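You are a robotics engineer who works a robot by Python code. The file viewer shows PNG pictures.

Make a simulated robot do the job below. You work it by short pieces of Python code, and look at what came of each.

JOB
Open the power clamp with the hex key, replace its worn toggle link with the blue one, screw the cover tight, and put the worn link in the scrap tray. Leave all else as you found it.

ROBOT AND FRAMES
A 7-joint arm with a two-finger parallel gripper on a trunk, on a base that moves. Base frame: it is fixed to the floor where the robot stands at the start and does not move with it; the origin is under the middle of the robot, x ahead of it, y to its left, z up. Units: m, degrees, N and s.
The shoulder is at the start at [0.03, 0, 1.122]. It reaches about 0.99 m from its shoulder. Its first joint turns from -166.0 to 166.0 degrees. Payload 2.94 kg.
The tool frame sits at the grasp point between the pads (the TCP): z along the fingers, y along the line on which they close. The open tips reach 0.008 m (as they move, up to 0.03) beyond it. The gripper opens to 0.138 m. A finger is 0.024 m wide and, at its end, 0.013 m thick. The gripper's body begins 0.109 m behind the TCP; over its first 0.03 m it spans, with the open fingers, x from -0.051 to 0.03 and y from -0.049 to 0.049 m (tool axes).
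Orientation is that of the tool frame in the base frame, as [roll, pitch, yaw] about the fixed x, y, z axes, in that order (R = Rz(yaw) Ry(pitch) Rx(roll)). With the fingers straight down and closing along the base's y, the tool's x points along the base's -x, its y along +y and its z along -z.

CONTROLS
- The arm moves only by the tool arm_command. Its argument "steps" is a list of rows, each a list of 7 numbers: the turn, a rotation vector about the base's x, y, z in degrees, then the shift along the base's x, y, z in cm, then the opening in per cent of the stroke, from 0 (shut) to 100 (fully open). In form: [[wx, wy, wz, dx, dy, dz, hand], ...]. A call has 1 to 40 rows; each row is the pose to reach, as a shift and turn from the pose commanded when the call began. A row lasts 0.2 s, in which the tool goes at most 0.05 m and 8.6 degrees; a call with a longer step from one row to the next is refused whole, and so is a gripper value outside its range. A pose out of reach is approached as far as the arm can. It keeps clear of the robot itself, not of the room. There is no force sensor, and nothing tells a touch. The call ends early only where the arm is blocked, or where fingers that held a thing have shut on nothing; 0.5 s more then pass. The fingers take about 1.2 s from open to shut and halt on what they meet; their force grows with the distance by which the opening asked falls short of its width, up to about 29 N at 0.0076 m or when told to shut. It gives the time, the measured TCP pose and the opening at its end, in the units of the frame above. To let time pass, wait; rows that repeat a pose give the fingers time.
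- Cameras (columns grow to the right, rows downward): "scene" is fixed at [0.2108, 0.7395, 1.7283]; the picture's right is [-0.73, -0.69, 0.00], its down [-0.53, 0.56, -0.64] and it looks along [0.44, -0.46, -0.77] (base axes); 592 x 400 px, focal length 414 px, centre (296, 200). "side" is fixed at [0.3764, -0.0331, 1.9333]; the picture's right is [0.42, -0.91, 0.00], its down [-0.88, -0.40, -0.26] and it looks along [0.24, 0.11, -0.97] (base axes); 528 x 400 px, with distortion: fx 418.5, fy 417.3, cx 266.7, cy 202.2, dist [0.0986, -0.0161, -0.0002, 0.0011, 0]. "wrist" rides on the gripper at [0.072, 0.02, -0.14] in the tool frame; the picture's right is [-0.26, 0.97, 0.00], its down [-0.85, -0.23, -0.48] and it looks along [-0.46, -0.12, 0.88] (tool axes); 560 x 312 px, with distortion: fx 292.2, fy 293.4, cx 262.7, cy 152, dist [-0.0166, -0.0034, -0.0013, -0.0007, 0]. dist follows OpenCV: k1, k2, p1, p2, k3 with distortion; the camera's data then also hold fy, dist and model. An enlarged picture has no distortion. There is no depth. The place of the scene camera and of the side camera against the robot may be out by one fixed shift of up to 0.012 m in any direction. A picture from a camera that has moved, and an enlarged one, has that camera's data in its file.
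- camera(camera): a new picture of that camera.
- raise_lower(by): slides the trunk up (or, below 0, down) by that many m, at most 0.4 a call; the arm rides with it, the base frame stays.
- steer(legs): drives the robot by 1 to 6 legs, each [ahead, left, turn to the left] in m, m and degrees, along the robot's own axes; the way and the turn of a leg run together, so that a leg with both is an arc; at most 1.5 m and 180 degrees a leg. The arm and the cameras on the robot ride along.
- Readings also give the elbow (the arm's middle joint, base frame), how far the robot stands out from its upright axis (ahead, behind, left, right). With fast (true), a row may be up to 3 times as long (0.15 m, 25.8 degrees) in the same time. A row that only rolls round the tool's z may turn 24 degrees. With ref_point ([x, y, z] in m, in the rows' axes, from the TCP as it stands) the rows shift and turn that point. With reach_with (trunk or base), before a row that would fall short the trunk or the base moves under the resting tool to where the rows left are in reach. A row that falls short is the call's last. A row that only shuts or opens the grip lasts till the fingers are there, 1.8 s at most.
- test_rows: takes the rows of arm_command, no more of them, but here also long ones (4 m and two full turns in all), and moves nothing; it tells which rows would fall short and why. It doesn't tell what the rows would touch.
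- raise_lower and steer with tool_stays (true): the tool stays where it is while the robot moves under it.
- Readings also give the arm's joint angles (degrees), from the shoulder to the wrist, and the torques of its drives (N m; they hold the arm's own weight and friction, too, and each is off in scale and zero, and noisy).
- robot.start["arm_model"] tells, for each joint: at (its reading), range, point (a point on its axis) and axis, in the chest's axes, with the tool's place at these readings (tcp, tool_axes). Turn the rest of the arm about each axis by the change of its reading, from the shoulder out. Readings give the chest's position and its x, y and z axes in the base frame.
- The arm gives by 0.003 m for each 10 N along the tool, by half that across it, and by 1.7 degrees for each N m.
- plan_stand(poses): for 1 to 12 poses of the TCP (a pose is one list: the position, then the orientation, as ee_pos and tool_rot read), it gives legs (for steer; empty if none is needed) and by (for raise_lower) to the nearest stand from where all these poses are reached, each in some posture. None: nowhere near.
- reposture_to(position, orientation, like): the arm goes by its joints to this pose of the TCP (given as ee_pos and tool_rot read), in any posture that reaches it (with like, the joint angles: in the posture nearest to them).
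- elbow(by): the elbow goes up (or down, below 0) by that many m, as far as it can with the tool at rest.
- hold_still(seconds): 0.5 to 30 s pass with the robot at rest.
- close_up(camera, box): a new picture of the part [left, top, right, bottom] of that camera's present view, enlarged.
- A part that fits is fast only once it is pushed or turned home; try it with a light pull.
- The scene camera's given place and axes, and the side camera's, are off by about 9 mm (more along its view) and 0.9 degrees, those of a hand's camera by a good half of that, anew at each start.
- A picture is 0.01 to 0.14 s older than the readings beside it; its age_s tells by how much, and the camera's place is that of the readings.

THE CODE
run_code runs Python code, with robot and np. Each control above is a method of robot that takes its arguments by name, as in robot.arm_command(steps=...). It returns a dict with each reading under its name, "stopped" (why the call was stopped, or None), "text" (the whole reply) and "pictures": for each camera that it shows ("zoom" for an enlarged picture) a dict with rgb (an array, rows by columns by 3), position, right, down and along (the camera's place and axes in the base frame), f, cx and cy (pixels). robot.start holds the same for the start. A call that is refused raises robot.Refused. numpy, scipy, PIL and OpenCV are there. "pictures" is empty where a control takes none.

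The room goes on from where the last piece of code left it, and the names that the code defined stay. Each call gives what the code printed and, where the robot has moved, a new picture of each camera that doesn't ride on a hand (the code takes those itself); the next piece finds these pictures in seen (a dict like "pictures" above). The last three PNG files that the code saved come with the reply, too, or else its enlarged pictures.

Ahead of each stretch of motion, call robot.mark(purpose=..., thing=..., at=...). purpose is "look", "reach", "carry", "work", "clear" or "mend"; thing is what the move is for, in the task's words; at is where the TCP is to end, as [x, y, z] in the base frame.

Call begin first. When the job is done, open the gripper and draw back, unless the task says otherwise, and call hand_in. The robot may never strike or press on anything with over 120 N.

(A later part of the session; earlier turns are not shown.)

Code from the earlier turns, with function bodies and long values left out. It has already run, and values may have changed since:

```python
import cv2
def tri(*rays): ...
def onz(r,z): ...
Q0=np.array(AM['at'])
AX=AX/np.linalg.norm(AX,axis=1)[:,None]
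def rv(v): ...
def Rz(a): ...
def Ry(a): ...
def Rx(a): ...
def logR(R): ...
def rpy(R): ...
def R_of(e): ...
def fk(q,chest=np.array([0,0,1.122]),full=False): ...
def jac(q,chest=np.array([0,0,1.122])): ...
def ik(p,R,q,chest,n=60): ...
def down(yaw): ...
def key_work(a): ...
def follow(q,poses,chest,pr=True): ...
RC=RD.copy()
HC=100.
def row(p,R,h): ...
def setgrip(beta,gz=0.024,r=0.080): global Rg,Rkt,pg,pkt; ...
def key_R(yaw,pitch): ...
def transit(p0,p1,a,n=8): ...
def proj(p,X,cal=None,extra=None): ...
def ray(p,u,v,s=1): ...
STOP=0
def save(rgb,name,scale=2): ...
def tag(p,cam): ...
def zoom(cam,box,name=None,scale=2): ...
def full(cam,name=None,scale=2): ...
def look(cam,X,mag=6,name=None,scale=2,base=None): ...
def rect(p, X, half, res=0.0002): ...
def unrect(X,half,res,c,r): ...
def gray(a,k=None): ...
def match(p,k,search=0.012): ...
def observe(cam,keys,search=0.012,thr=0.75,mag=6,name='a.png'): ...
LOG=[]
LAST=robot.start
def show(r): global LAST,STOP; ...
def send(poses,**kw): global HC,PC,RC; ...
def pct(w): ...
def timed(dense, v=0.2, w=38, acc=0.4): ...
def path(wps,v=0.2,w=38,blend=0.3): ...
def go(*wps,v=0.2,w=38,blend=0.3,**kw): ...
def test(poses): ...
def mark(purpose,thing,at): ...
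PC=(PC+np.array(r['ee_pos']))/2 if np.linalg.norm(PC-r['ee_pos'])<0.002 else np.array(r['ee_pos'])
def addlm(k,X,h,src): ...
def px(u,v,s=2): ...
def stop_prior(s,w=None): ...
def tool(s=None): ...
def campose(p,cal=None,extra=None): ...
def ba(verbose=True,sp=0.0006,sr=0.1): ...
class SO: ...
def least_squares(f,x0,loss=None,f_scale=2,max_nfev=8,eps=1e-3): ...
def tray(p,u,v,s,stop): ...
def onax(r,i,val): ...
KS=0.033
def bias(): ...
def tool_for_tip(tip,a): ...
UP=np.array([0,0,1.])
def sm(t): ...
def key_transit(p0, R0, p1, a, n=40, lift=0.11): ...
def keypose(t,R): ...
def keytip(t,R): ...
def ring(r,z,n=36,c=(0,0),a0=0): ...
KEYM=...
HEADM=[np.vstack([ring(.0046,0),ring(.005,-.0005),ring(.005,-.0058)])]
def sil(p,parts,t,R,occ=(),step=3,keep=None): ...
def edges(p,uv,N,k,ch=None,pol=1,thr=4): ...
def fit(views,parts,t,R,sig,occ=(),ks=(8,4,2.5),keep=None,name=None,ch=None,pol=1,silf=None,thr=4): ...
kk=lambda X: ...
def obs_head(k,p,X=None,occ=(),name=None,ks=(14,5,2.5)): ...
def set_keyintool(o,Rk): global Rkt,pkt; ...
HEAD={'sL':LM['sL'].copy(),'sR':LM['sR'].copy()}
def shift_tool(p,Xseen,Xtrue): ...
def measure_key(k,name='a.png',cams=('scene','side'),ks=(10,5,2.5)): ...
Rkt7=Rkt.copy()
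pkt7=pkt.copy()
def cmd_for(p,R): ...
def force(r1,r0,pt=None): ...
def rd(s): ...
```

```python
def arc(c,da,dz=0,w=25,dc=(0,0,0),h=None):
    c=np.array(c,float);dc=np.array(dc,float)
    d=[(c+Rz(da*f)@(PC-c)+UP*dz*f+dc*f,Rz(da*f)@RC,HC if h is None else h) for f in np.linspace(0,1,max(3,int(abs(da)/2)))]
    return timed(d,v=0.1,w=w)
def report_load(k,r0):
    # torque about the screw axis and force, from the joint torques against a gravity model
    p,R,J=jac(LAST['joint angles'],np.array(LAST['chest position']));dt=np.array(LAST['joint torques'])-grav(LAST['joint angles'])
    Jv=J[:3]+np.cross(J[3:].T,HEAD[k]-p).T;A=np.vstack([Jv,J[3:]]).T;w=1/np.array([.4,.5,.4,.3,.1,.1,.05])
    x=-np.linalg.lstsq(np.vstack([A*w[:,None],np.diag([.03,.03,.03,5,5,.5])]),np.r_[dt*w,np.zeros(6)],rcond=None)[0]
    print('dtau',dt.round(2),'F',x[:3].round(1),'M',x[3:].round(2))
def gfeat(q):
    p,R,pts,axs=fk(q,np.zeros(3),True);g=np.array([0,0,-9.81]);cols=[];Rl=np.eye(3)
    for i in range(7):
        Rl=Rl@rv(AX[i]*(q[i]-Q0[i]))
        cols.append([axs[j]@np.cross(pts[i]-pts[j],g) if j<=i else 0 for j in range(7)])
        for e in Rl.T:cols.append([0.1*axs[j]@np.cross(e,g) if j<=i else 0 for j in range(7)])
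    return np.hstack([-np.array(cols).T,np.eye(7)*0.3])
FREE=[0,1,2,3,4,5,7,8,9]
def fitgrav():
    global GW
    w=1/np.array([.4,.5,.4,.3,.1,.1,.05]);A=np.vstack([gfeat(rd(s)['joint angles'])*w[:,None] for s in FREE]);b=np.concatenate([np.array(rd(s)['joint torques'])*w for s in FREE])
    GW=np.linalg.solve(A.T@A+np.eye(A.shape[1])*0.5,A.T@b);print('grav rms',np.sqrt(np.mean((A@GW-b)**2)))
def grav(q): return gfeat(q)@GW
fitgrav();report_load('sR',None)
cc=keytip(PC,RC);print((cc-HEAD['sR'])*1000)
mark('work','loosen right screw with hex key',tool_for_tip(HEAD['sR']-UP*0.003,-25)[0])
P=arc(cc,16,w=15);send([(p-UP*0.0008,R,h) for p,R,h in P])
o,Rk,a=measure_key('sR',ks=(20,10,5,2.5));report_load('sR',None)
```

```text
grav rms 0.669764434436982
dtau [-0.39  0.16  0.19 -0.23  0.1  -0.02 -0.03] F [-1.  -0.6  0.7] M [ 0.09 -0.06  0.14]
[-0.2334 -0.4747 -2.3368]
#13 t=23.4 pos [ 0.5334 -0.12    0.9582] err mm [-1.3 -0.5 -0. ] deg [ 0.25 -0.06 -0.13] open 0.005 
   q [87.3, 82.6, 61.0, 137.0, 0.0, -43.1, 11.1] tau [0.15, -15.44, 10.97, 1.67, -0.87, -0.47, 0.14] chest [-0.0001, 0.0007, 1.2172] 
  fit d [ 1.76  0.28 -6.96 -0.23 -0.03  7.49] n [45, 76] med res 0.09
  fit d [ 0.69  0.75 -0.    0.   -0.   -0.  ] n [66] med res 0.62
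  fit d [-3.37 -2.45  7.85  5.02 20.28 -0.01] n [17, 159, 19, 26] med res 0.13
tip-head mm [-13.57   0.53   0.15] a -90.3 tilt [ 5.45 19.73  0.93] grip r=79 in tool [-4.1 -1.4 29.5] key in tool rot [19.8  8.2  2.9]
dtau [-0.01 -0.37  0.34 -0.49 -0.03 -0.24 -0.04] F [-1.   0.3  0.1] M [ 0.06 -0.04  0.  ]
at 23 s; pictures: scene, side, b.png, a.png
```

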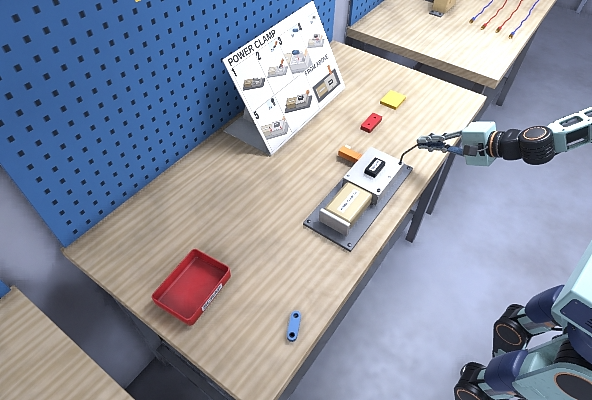

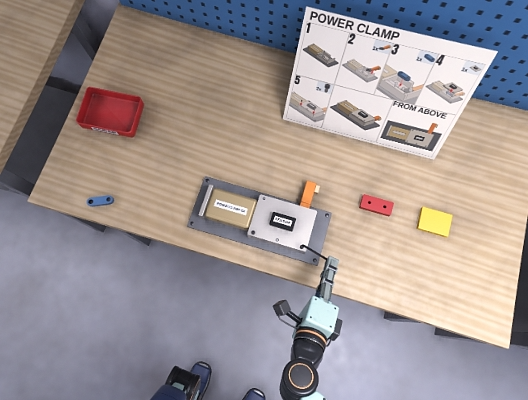

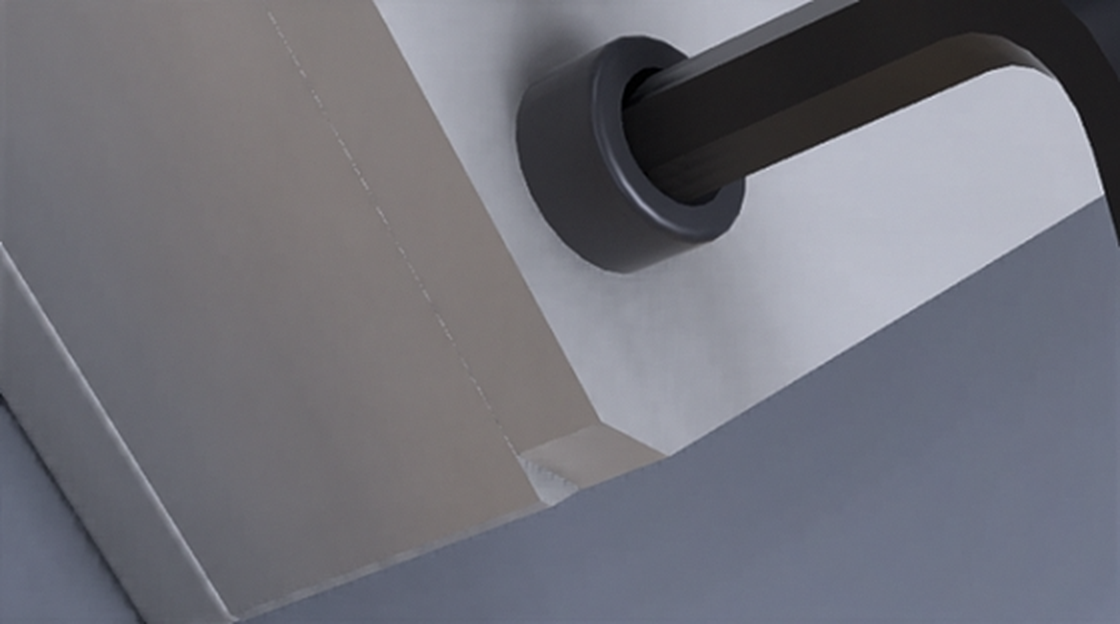

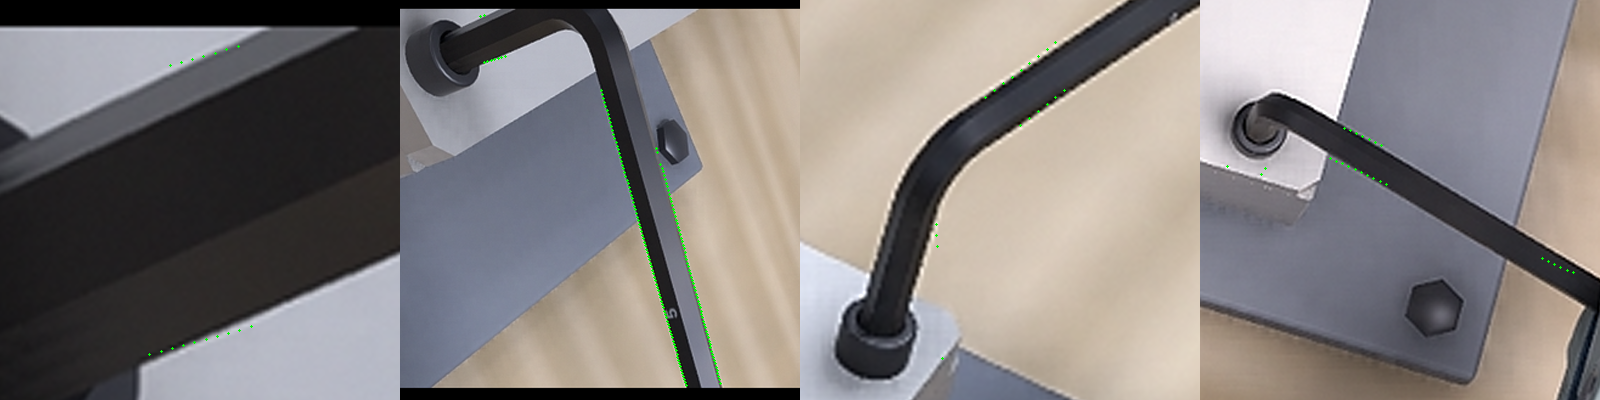

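```python
Rkt,pkt=Rkt7.copy(),pkt7.copy()
def measure_key(k,name='a.png',cams=('scene','side'),ks=(7,4,2.5),pre=False):
    H=HEAD[k];tool()
    w1=zoom('wrist',[120,0,214,53],'b.png');w2=zoom('wrist',[160,0,340,100]);globals()['WL']=w1
    o,Rk=keypose(*tool())
    tt,_=fit([w1],HEADM,H,np.eye(3),[3,3,.01,.01,.01,.01],occ=[o+V@Rk.T for V in KEYM],ks=(14,5,2.5));shift_tool(w1,tt,H)
    o,Rk=keypose(*tool())
    vs=[w1,w2]+[look(c,o+Rk@[0.012,0.02,0],6) for c in cams]
    o,Rk=fit(vs,KEYM,o,Rk,[1,1,1,1,1,1],occ=[H+HEADM[0]],keep=kk,name=name,ks=ks);set_keyintool(o,Rk)
    a=np.degrees(np.arctan2(Rk[1,1],Rk[0,1]));a=(a+270)%360-270
    print('tip-head mm',((o+Rk[:,0]*KS-H)*1000).round(2),'a %.1f'%a,'tilt',logR(Rk@key_work(a).T).round(2),'grip r=79 in tool',(Rkt.T@([0,.079,0]-pkt)*1000).round(1),'key in tool rot',logR(Rkt.T@Rkt7).round(1))
    return o,Rk,a
o,Rk,a=measure_key('sR')
assert np.linalg.norm((o+Rk[:,0]*KS-HEAD['sR'])[:2])<0.001
cc=keytip(PC,RC);print((cc-HEAD['sR'])*1000)
P=arc(cc,-22-a,dz=0.0003,w=25);test(P)
send(P)
o,Rk,a=measure_key('sR');report_load('sR',None)
```

```text
fit d [ 0.02  0.   -0.    0.   -0.   -0.  ] n [80] med res 0.27
  fit d [ 0.55  0.12 -0.17  0.   -0.79 -0.15] n [61, 205, 70, 80] med res 0.12
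tip-head mm [-0.04 -0.03 -3.22] a -96.7 tilt [ 0.28 -0.81 -0.  ] grip r=79 in tool [-1.1 -0.1 20.8] key in tool rot [-0.8 -0.1  0. ]
[ 0.2517 -0.4635 -3.5313]
every row is in reach
#14 t=27.1 pos [ 0.6299 -0.0892  0.9594] err mm [-0.6 -0.8  0.9] deg [ 0.17  0.   -0.24] open 0.005 
   q [57.8, 89.3, 65.5, 60.4, -11.0, 69.6, -8.5] tau [1.36, -24.7, 10.97, -1.82, 1.18, -0.2, 0.05] chest [-0.0002, 0.0007, 1.2172] 
  fit d [-0.19  0.03 -0.    0.   -0.   -0.  ] n [74] med res 0.48
  fit d [ 0.1   0.04  0.09 -0.33 -0.11 -0.42] n [61, 185, 71, 78] med res 0.12
tip-head mm [-0.05 -0.12 -2.87] a -22.6 tilt [ 0.66 -0.22 -0.  ] grip r=79 in tool [-1.1  0.  20.1] key in tool rot [-0.5 -0.6  0.1]
dtau [ 1.2  -0.11 -0.25 -0.39 -0.64 -0.48 -0.13] F [-0.1  1.3  1.4] M [0.11 0.07 0.19]
at 27 s; pictures: scene, side, b.png, a.png
```

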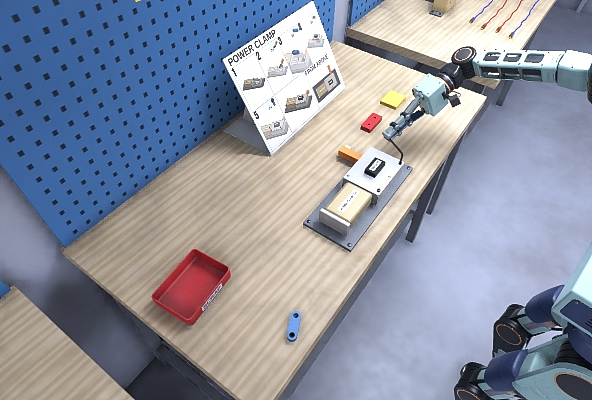

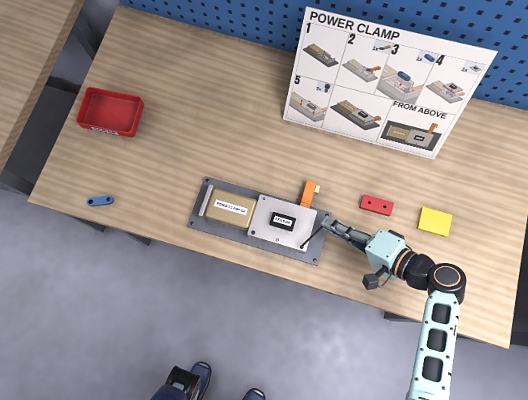

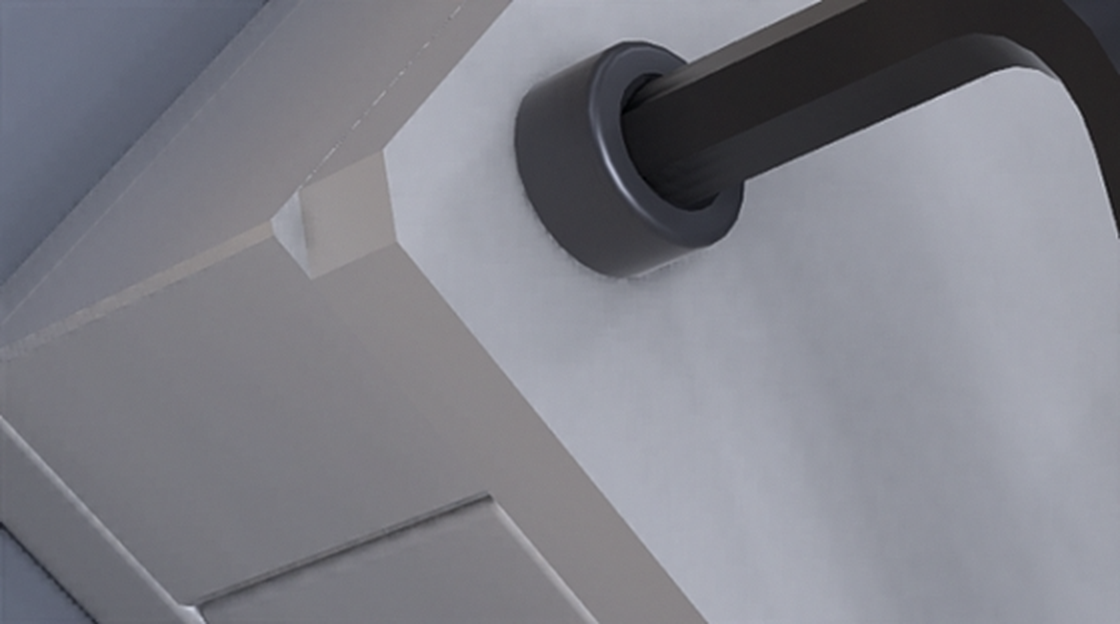

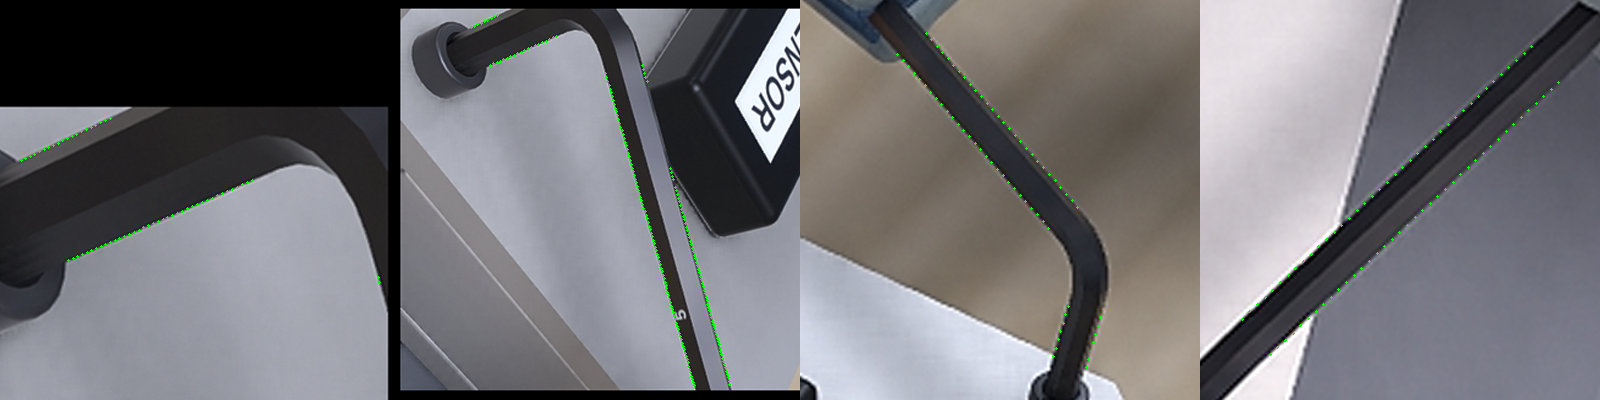

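```python
def multi(cam,X,n=4,mag=6):
    b=full(cam);ps=[look(cam,X,mag,base=b) for i in range(n)];p=dict(ps[0]);p['rgb']=np.mean([q['rgb'] for q in ps],0).astype(np.uint8);return p
def enh(a,g=0.55): return (255*(a/255.)**g).astype(np.uint8)
def hexview(p,X,a0):
    im=enh(rect(p,X,.006,0.00003)).copy()
    for v in ring(0.0038,0,6,a0=a0):cv2.circle(im,(int(200-v[1]/0.00003),int(200-v[0]/0.00003)),3,(0,255,0),-1)
    return im
save(np.hstack([hexview(multi(c,HEAD['sL']),HEAD['sL']-UP*0.0005,7.7) for c in ('side','scene')]),'a.png',1)
def key_hop(k0,k1,a0,a1,hz=0.004,lift=0.022,n=40):
    t0=keytip(PC,RC);t1=HEAD[k1]+UP*hz;e=logR(RC@tool_for_tip(t0,a0)[1].T)
    out=[(PC.copy(),RC.copy(),0),(PC+UP*0.007,RC.copy(),0)]
    c=[t0+UP*.007,t0+UP*(lift+.012),t1+UP*(lift+.003),t1]
    for t in np.linspace(0,1,n+1)[1:]:
        p=(1-t)**3*c[0]+3*t*(1-t)**2*c[1]+3*t*t*(1-t)*c[2]+t**3*c[3]
        pp,R=tool_for_tip(p,a0+(a1-a0)*min(1,t/0.93));out.append((pp,rv(e*(1-t))@R,0))
    return out
D=key_hop('sR','sL',a,-172.3)
P=[(PC+UP*0.002,RC,0),(PC+UP*0.007,RC,0)]+timed(D[1:],v=0.12,w=40);print(len(P))
test(P+[(*tool_for_tip(HEAD['sL']-UP*.003,x),0) for x in np.arange(-172.3,-80,10)])
print(np.array([np.r_[p+R@[0,-0.015,0.028]] for p,R,h in P[::2]]))
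```

```text
23
would fall short: row 14, 15, 16, 17 (row 14: joint 4 at its end (1 is at the shoulder); short by 0.011 m and 4.0 degrees; another posture of the arm reaches the last pose; with reach_with the robot looks for a place from which the rows are in reach)
[[ 0.633  -0.0714  0.9338]
 [ 0.6319 -0.0737  0.9397]
 [ 0.6215 -0.0863  0.9459]
 [ 0.6047 -0.0915  0.9514]
 [ 0.5839 -0.0876  0.9552]
 [ 0.5608 -0.0752  0.9575]
 [ 0.5372 -0.0554  0.9582]
 [ 0.5148 -0.0297  0.9574]
 [ 0.4955 -0.0003  0.9551]
 [ 0.4807  0.0305  0.9514]
 [ 0.4715  0.0601  0.9462]
 [ 0.4693  0.073   0.9388]]
at 27 s; pictures: scene, side, a.png
```

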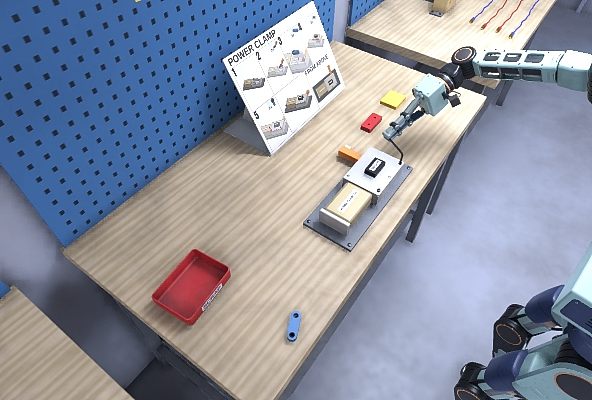

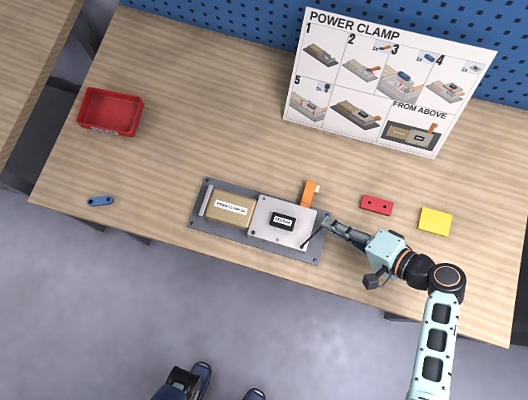

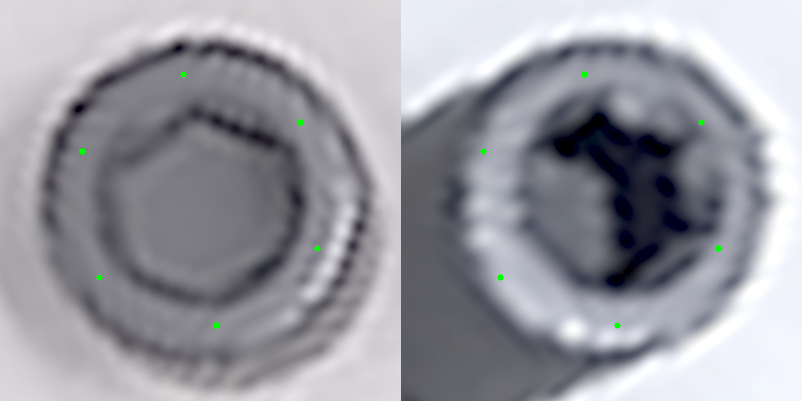

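```python
def key_hop(k1,a0,a1,hz=0.004,lift=0.024,bow=0.03,n=40):
    t0=keytip(PC,RC);t1=HEAD[k1]+UP*hz;e=logR(RC@tool_for_tip(t0,a0)[1].T)
    out=[(PC+UP*0.007,RC.copy(),0)]
    c=[t0+UP*.007,t0+UP*(lift+.012),t1+UP*(lift+.003),t1]
    for t in np.linspace(0,1,n+1)[1:]:
        p=(1-t)**3*c[0]+3*t*(1-t)**2*c[1]+3*t*t*(1-t)*c[2]+t**3*c[3]+np.array([bow,0,0])*np.sin(np.pi*t)**2
        pp,R=tool_for_tip(p,a0+(a1-a0)*min(1,t/0.93));out.append((pp,rv(e*(1-t))@R,0))
    return [(PC+UP*0.002,RC.copy(),0),(PC+UP*0.006,RC.copy(),0)]+timed(out,v=0.12,w=40)
def test(poses):
    if len(poses)>40:poses=[poses[int(i)] for i in np.linspace(0,len(poses)-1,40)]
    t=robot.test_rows(steps=[row(*x) for x in poses])['text'];print(t);return t.startswith('every')
P=key_hop('sL',a,-172.3)
if test(P+[(*tool_for_tip(HEAD['sL']-UP*.003,x),0) for x in np.arange(-172.3,-80,10)]):
    mark('carry','hex key to left screw',P[-1][0])
    send(P)
    FREE.append(STOP);fitgrav()
    o,Rk,a=measure_key('sL')
    save(np.hstack([hexview(multi(c,HEAD['sR']),HEAD['sR']-UP*0.0003,35) for c in ('side','scene')]),'c.png',1)
```

```text
every row is in reach
#15 t=32.2 pos [0.4626 0.0871 0.9658] err mm [-0.3 -1.6  0.2] deg [-0.03  0.06  0.01] open 0.005 
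   q [0.3, 72.8, 55.6, 104.2, 88.7, -112.6, 83.1] tau [0.55, -21.27, 8.2, -1.1, -0.26, -1.55, 0.14] chest [-0.0001, -0.0001, 1.2153] 
grav rms 0.6937638058104343
  fit d [ 0.41 -0.72 -0.   -0.   -0.   -0.  ] n [81] med res 0.38
  fit d [ 0.19 -0.11 -0.36  1.15  0.34  0.11] n [93, 222, 81, 78] med res 0.12
tip-head mm [-0.34  0.39  3.46] a -172.1 tilt [ 1.1  0.4 -0. ] grip r=79 in tool [-1.   0.1 20.5] key in tool rot [ 0.7 -0.6  0.1]
at 32 s; pictures: scene, side, b.png, a.png, c.png
```

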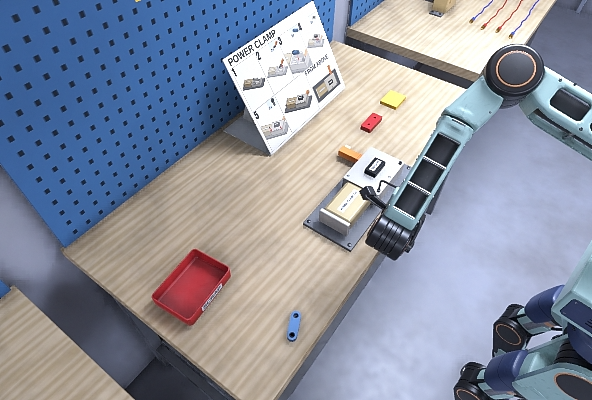

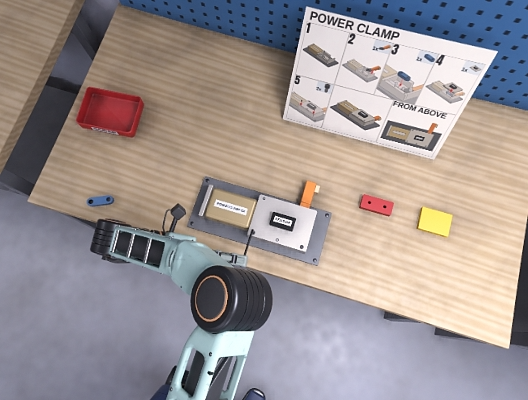

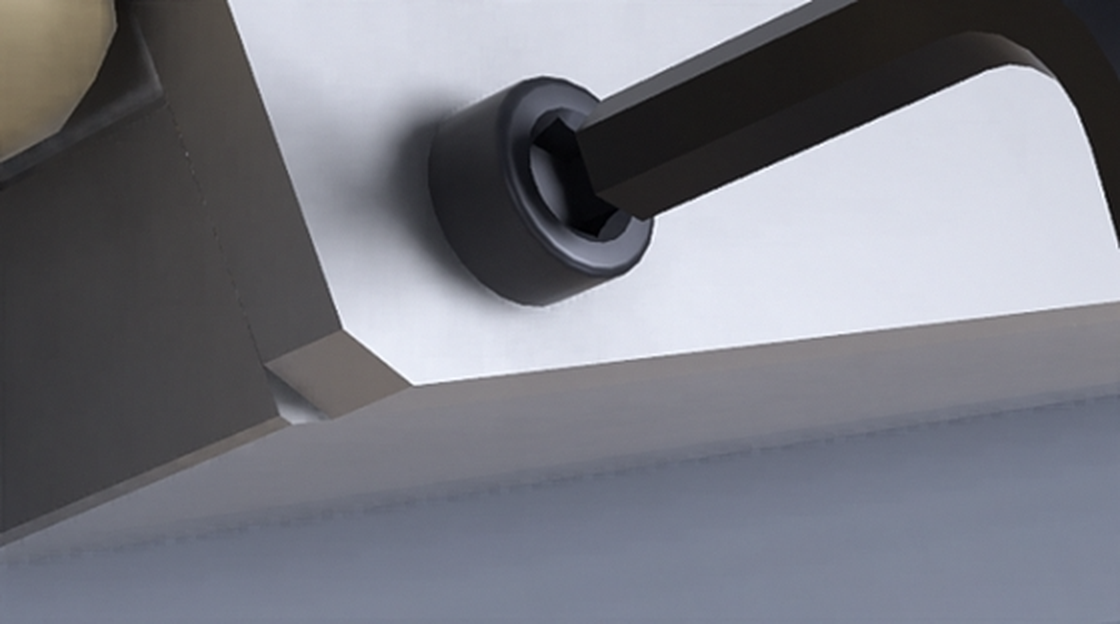

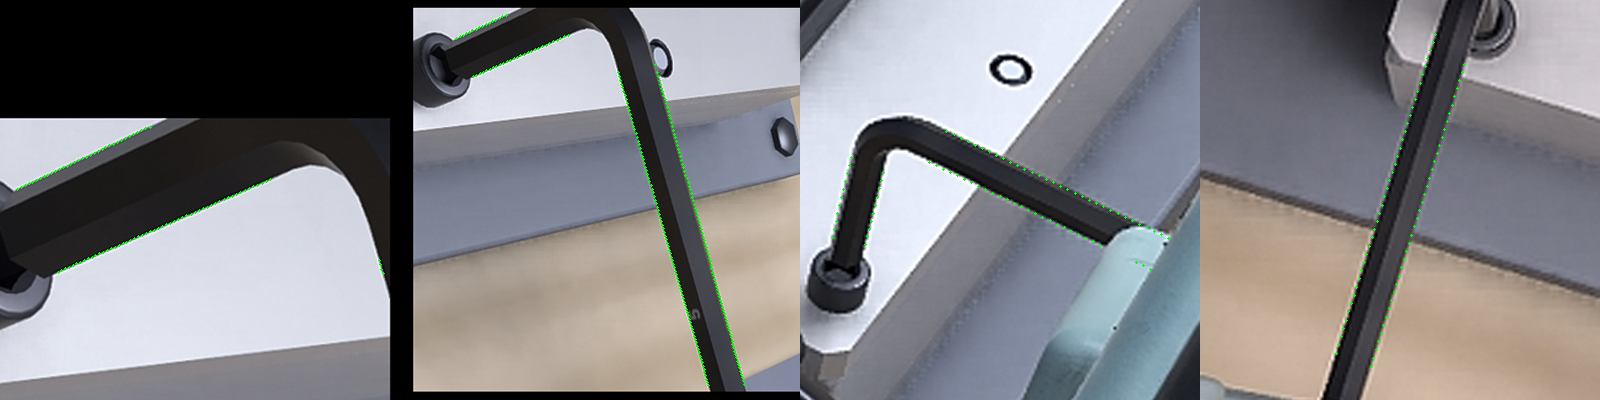

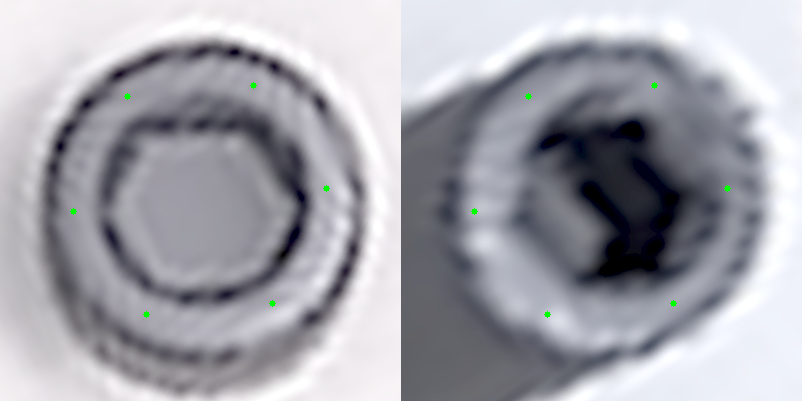

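```python
mark('work','hex key into left screw',tool_for_tip(HEAD['sL']-UP*0.003,-172.3)[0])
d=np.array([0.00034,-0.00039,0])
send([(PC+d+UP*z,RC,0) for z in (-0.001,-0.0027,-0.0038,-0.0043)])
o,Rk,a=measure_key('sL');report_load('sL',None)
```

```text
#16 t=33.5 pos [0.4625 0.0883 0.9609] err mm [-0.8 -0.  -0.4] deg [-0.1  -0.06  0.31] open 0.005 
   q [-3.6, 68.9, 49.3, 103.9, 92.7, -106.4, 83.3] tau [-0.12, -19.92, 6.05, -1.73, -0.32, -1.28, 0.11] chest [-0.0002, 0.0007, 1.218] 
  fit d [-0.42  0.91 -0.   -0.   -0.   -0.  ] n [79] med res 0.42
  fit d [-0.09  0.24  0.28  0.05 -0.01 -0.06] n [74, 213, 79, 78] med res 0.12
tip-head mm [ 0.32  0.17 -0.92] a -172.1 tilt [ 1.09  0.29 -0.  ] grip r=79 in tool [-0.9  0.1 20. ] key in tool rot [ 0.7 -0.6  0.1]
dtau [-0.32  1.47 -1.31  0.21 -0.06  0.31 -0.06] F [-0.5  1.   2.7] M [ 0.14  0.23 -0.2 ]
at 34 s; pictures: scene, side, b.png, a.png
```

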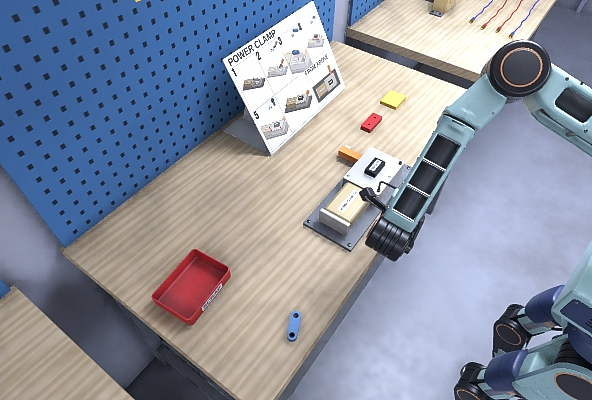

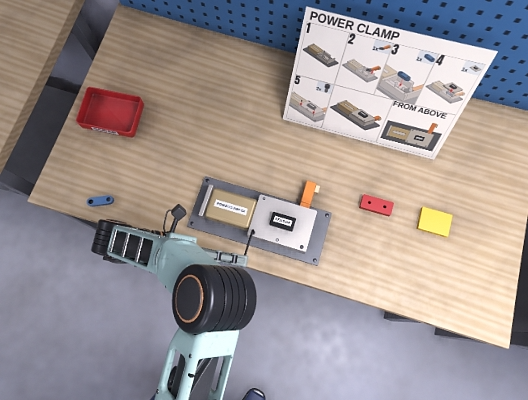

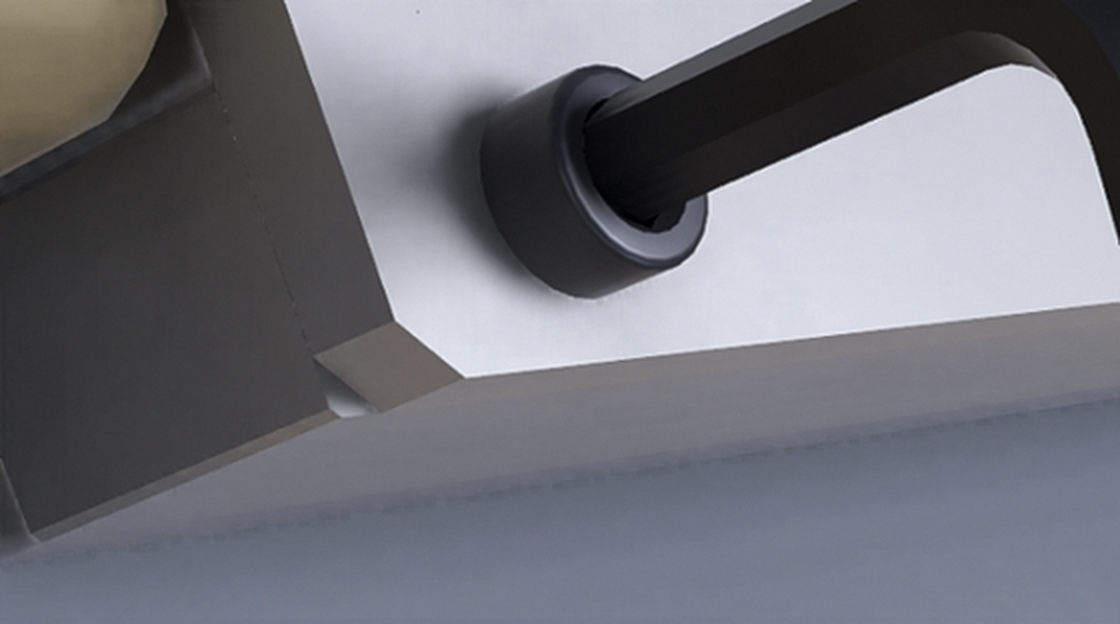

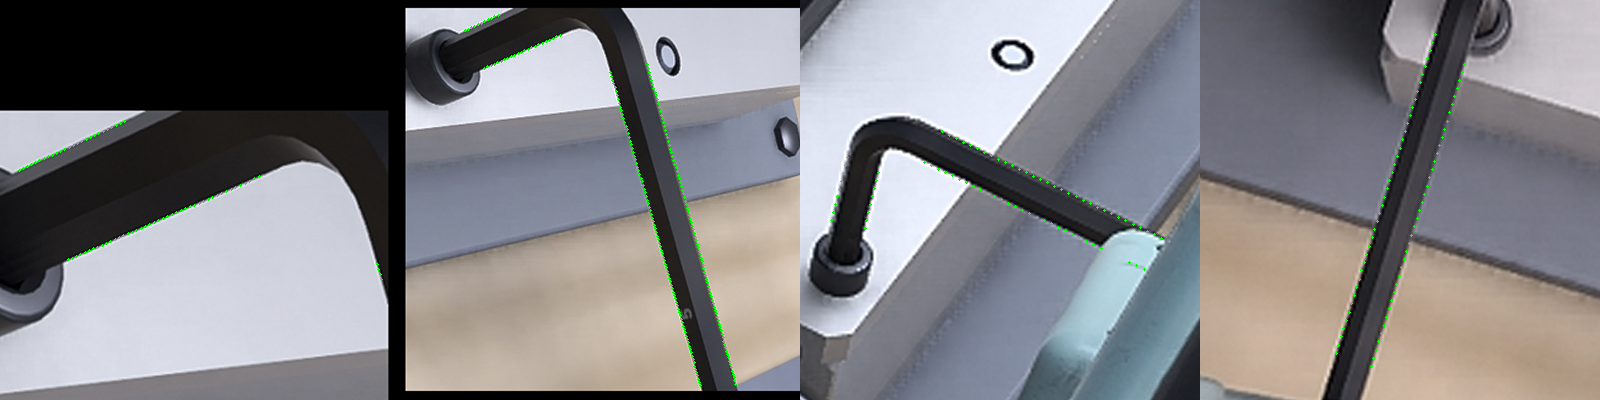

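```python
d=np.array([-0.00055,-0.0003,0])
send([(PC+d*f+UP*z,RC,0) for f,z in ((1,-0.0004),(1.2,-0.0014),(1,-0.0025))])
o,Rk,a=measure_key('sL');report_load('sL',None)
```

```text
#17 t=34.5 pos [0.4618 0.0887 0.9587] err mm [-0.9  0.7 -0.1] deg [-0.03  0.06  0.31] open 0.005 
   q [-6.8, 65.9, 44.5, 103.8, 95.9, -102.0, 83.0] tau [0.96, -20.82, 5.01, -2.4, -0.49, -1.28, 0.15] chest [-0.0004, -0.0001, 1.2162] 
  fit d [ 0.16 -0.34 -0.   -0.   -0.   -0.  ] n [81] med res 0.38
  fit d [ 0.19 -0.57 -0.31 -0.15 -0.22  0.07] n [59, 205, 73, 78] med res 0.12
tip-head mm [ 0.02  0.33 -3.39] a -172.0 tilt [ 0.98  0.18 -0.  ] grip r=79 in tool [-1.  -0.  20.9] key in tool rot [ 0.5 -0.4  0.2]
dtau [ 0.76  0.82 -1.46 -0.13 -0.22  0.31 -0.02] F [-2.1  1.9  2.8] M [ 0.03  0.11 -0.09]
at 35 s; pictures: scene, side, b.png, a.png
```

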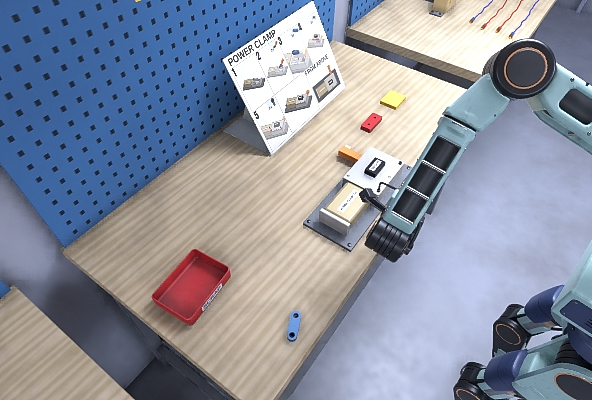

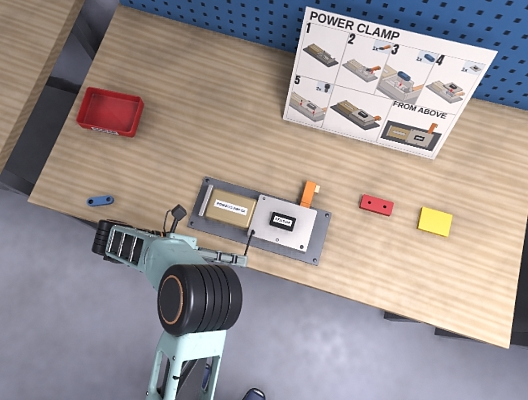

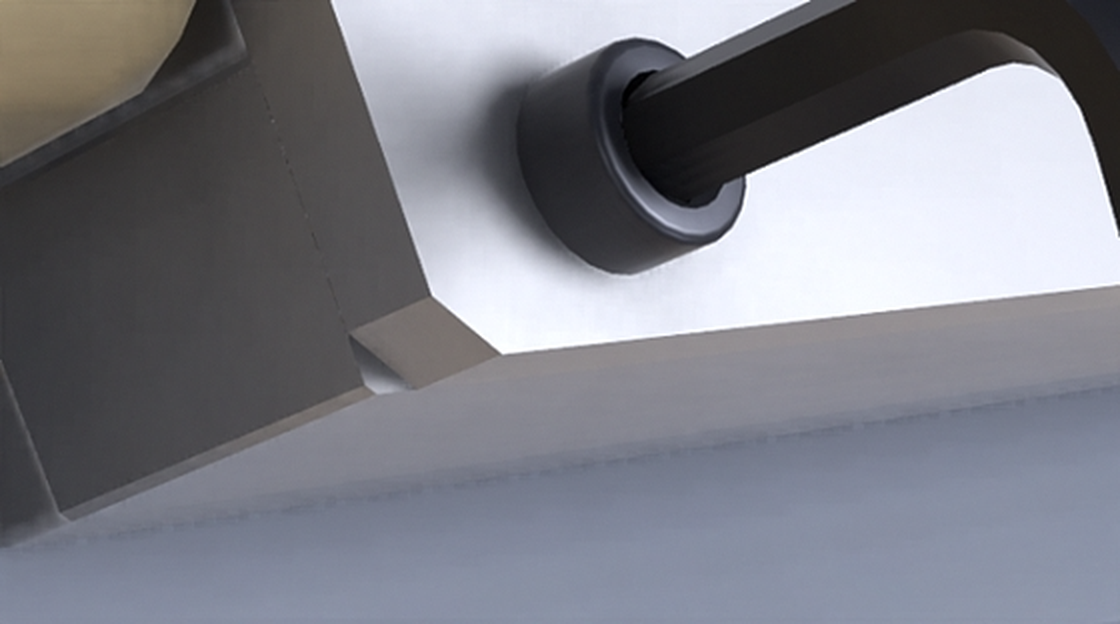

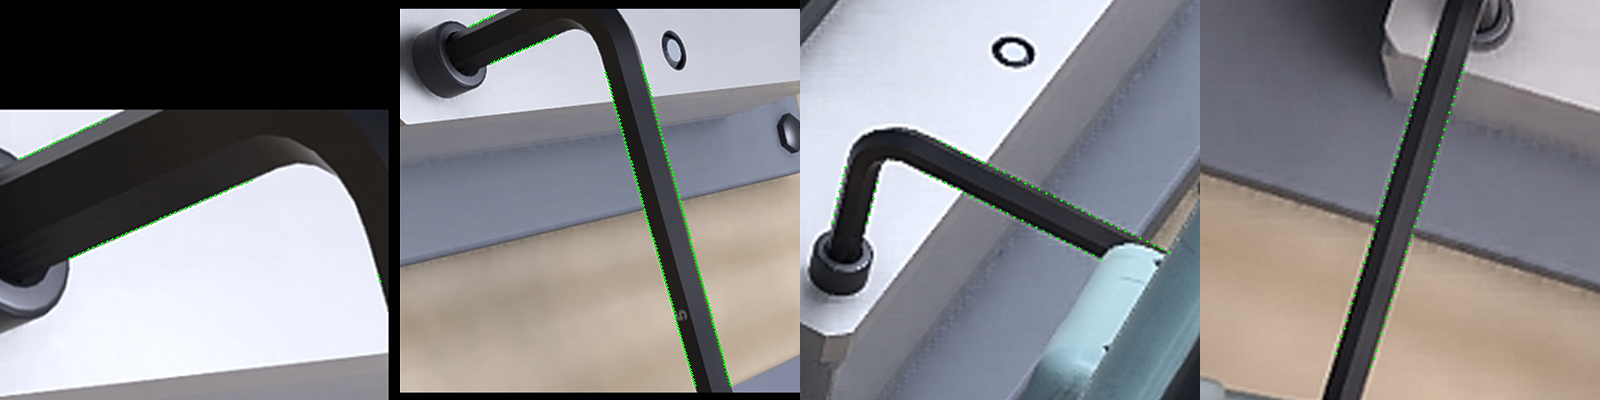

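```python
cc=keytip(PC,RC);print((cc-HEAD['sL'])*1000)
test(arc(cc,90))
mark('work','loosen left screw with hex key',tool_for_tip(HEAD['sL']-UP*0.003,-82)[0])
r0=LAST
send(arc(cc,8,w=15))
o,Rk,a=measure_key('sL',ks=(12,7,4,2.5));report_load('sL',None);print(np.array(LAST['joint torques'])-r0['joint torques'])
```

```text
[ 0.0197 -0.5145 -3.181 ]
every row is in reach
#18 t=35.8 pos [0.4626 0.0766 0.9592] err mm [-0.1  0.2  0.4] deg [ 0.13 -0.08  0.02] open 0.005 
   q [-7.8, 61.1, 40.6, 111.9, 92.5, -95.6, 83.1] tau [0.6, -21.55, 4.23, -2.27, -0.26, -1.92, 0.27] chest [-0.0, -0.0001, 1.2159] 
  fit d [ 0.42 -0.22 -0.   -0.   -0.    0.  ] n [82] med res 0.35
  fit d [-0.    0.11 -0.26 -0.16  0.17  0.05] n [63, 206, 90, 75] med res 0.12
tip-head mm [-0.16  0.26 -3.31] a -164.1 tilt [ 0.99  0.38 -0.  ] grip r=79 in tool [-0.9 -0.  20.9] key in tool rot [ 0.4 -0.5 -0. ]
dtau [ 0.4  -0.69 -1.27 -0.17  0.02 -0.33  0.1 ] F [-0.7  1.4 -0.2] M [-0.    0.02  0.01]
[-0.36 -0.73 -0.78  0.13  0.23 -0.64  0.12]
at 36 s; pictures: scene, side, b.png, a.png
```

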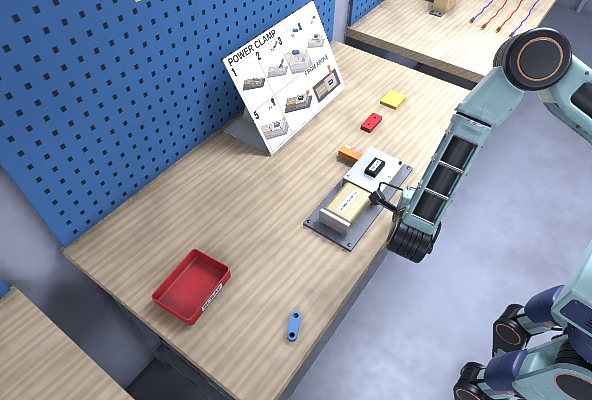

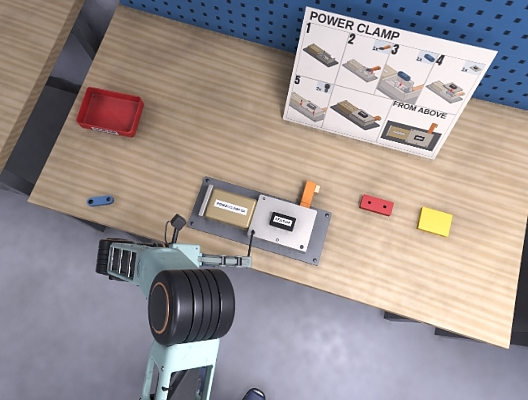

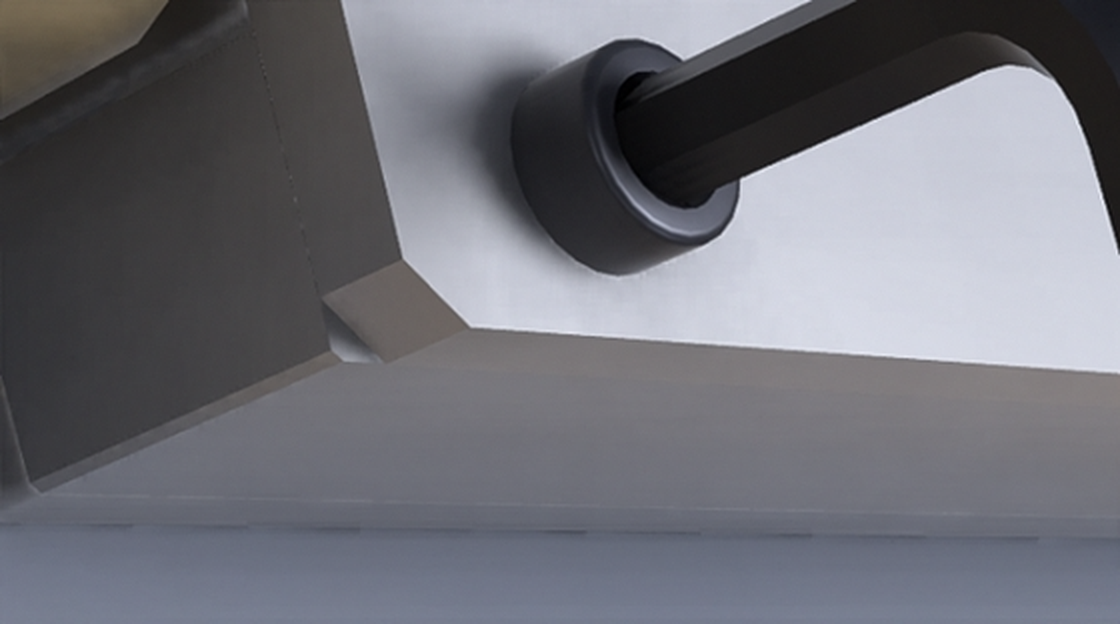

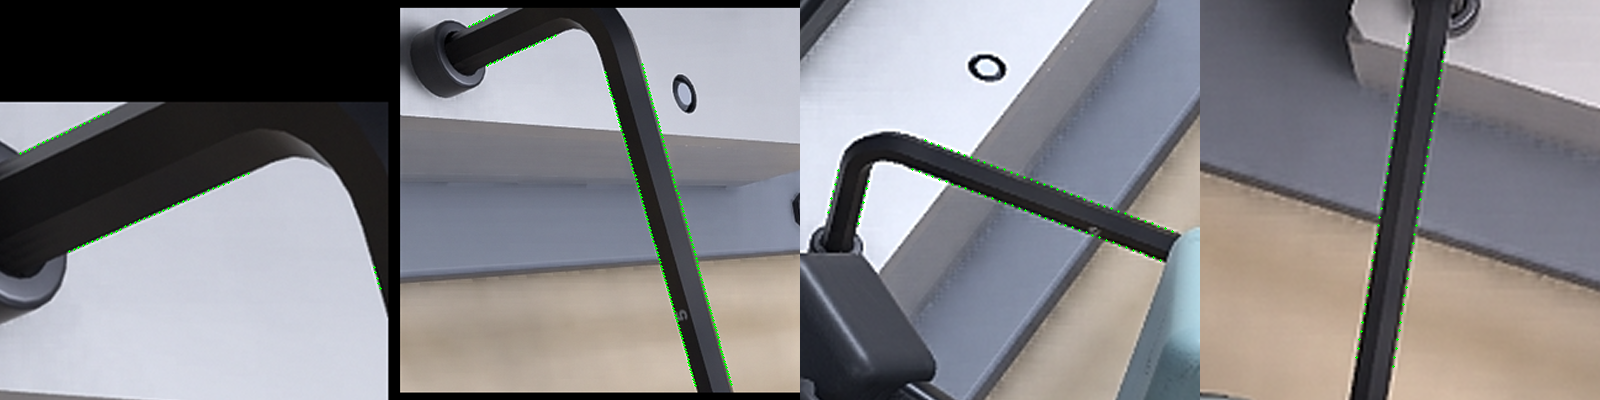

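```python
send(arc(cc,82,dz=0.0002,w=28))
o,Rk,a=measure_key('sL');report_load('sL',None)
```

```text
#19 t=39.4 pos [ 0.5397 -0.0007  0.9591] err mm [0.3 0.3 0.1] deg [-0.16 -0.06 -0.59] open 0.005 
   q [24.3, 45.8, 10.3, 138.4, -29.3, -59.6, 85.0] tau [-0.48, -16.97, 2.26, -1.6, -0.11, -1.71, 0.12] chest [-0.0003, -0.0003, 1.2159] 
  fit d [-0.24  0.33 -0.    0.   -0.    0.  ] n [73] med res 0.40
  fit d [-0.42 -0.11  0.26  0.19  0.83  0.18] n [66, 131, 69, 78] med res 0.13
tip-head mm [-0.07 -0.02 -3.17] a -82.5 tilt [-0.22  1.7   0.  ] grip r=79 in tool [-1.  -0.2 20.8] key in tool rot [ 1.2 -0.2  0.3]
dtau [-0.68  1.51  0.85 -0.42  0.06 -0.11 -0.05] F [-2.4 -2.4  2.7] M [0.07 0.23 0.23]
at 39 s; pictures: scene, side, b.png, a.png
```

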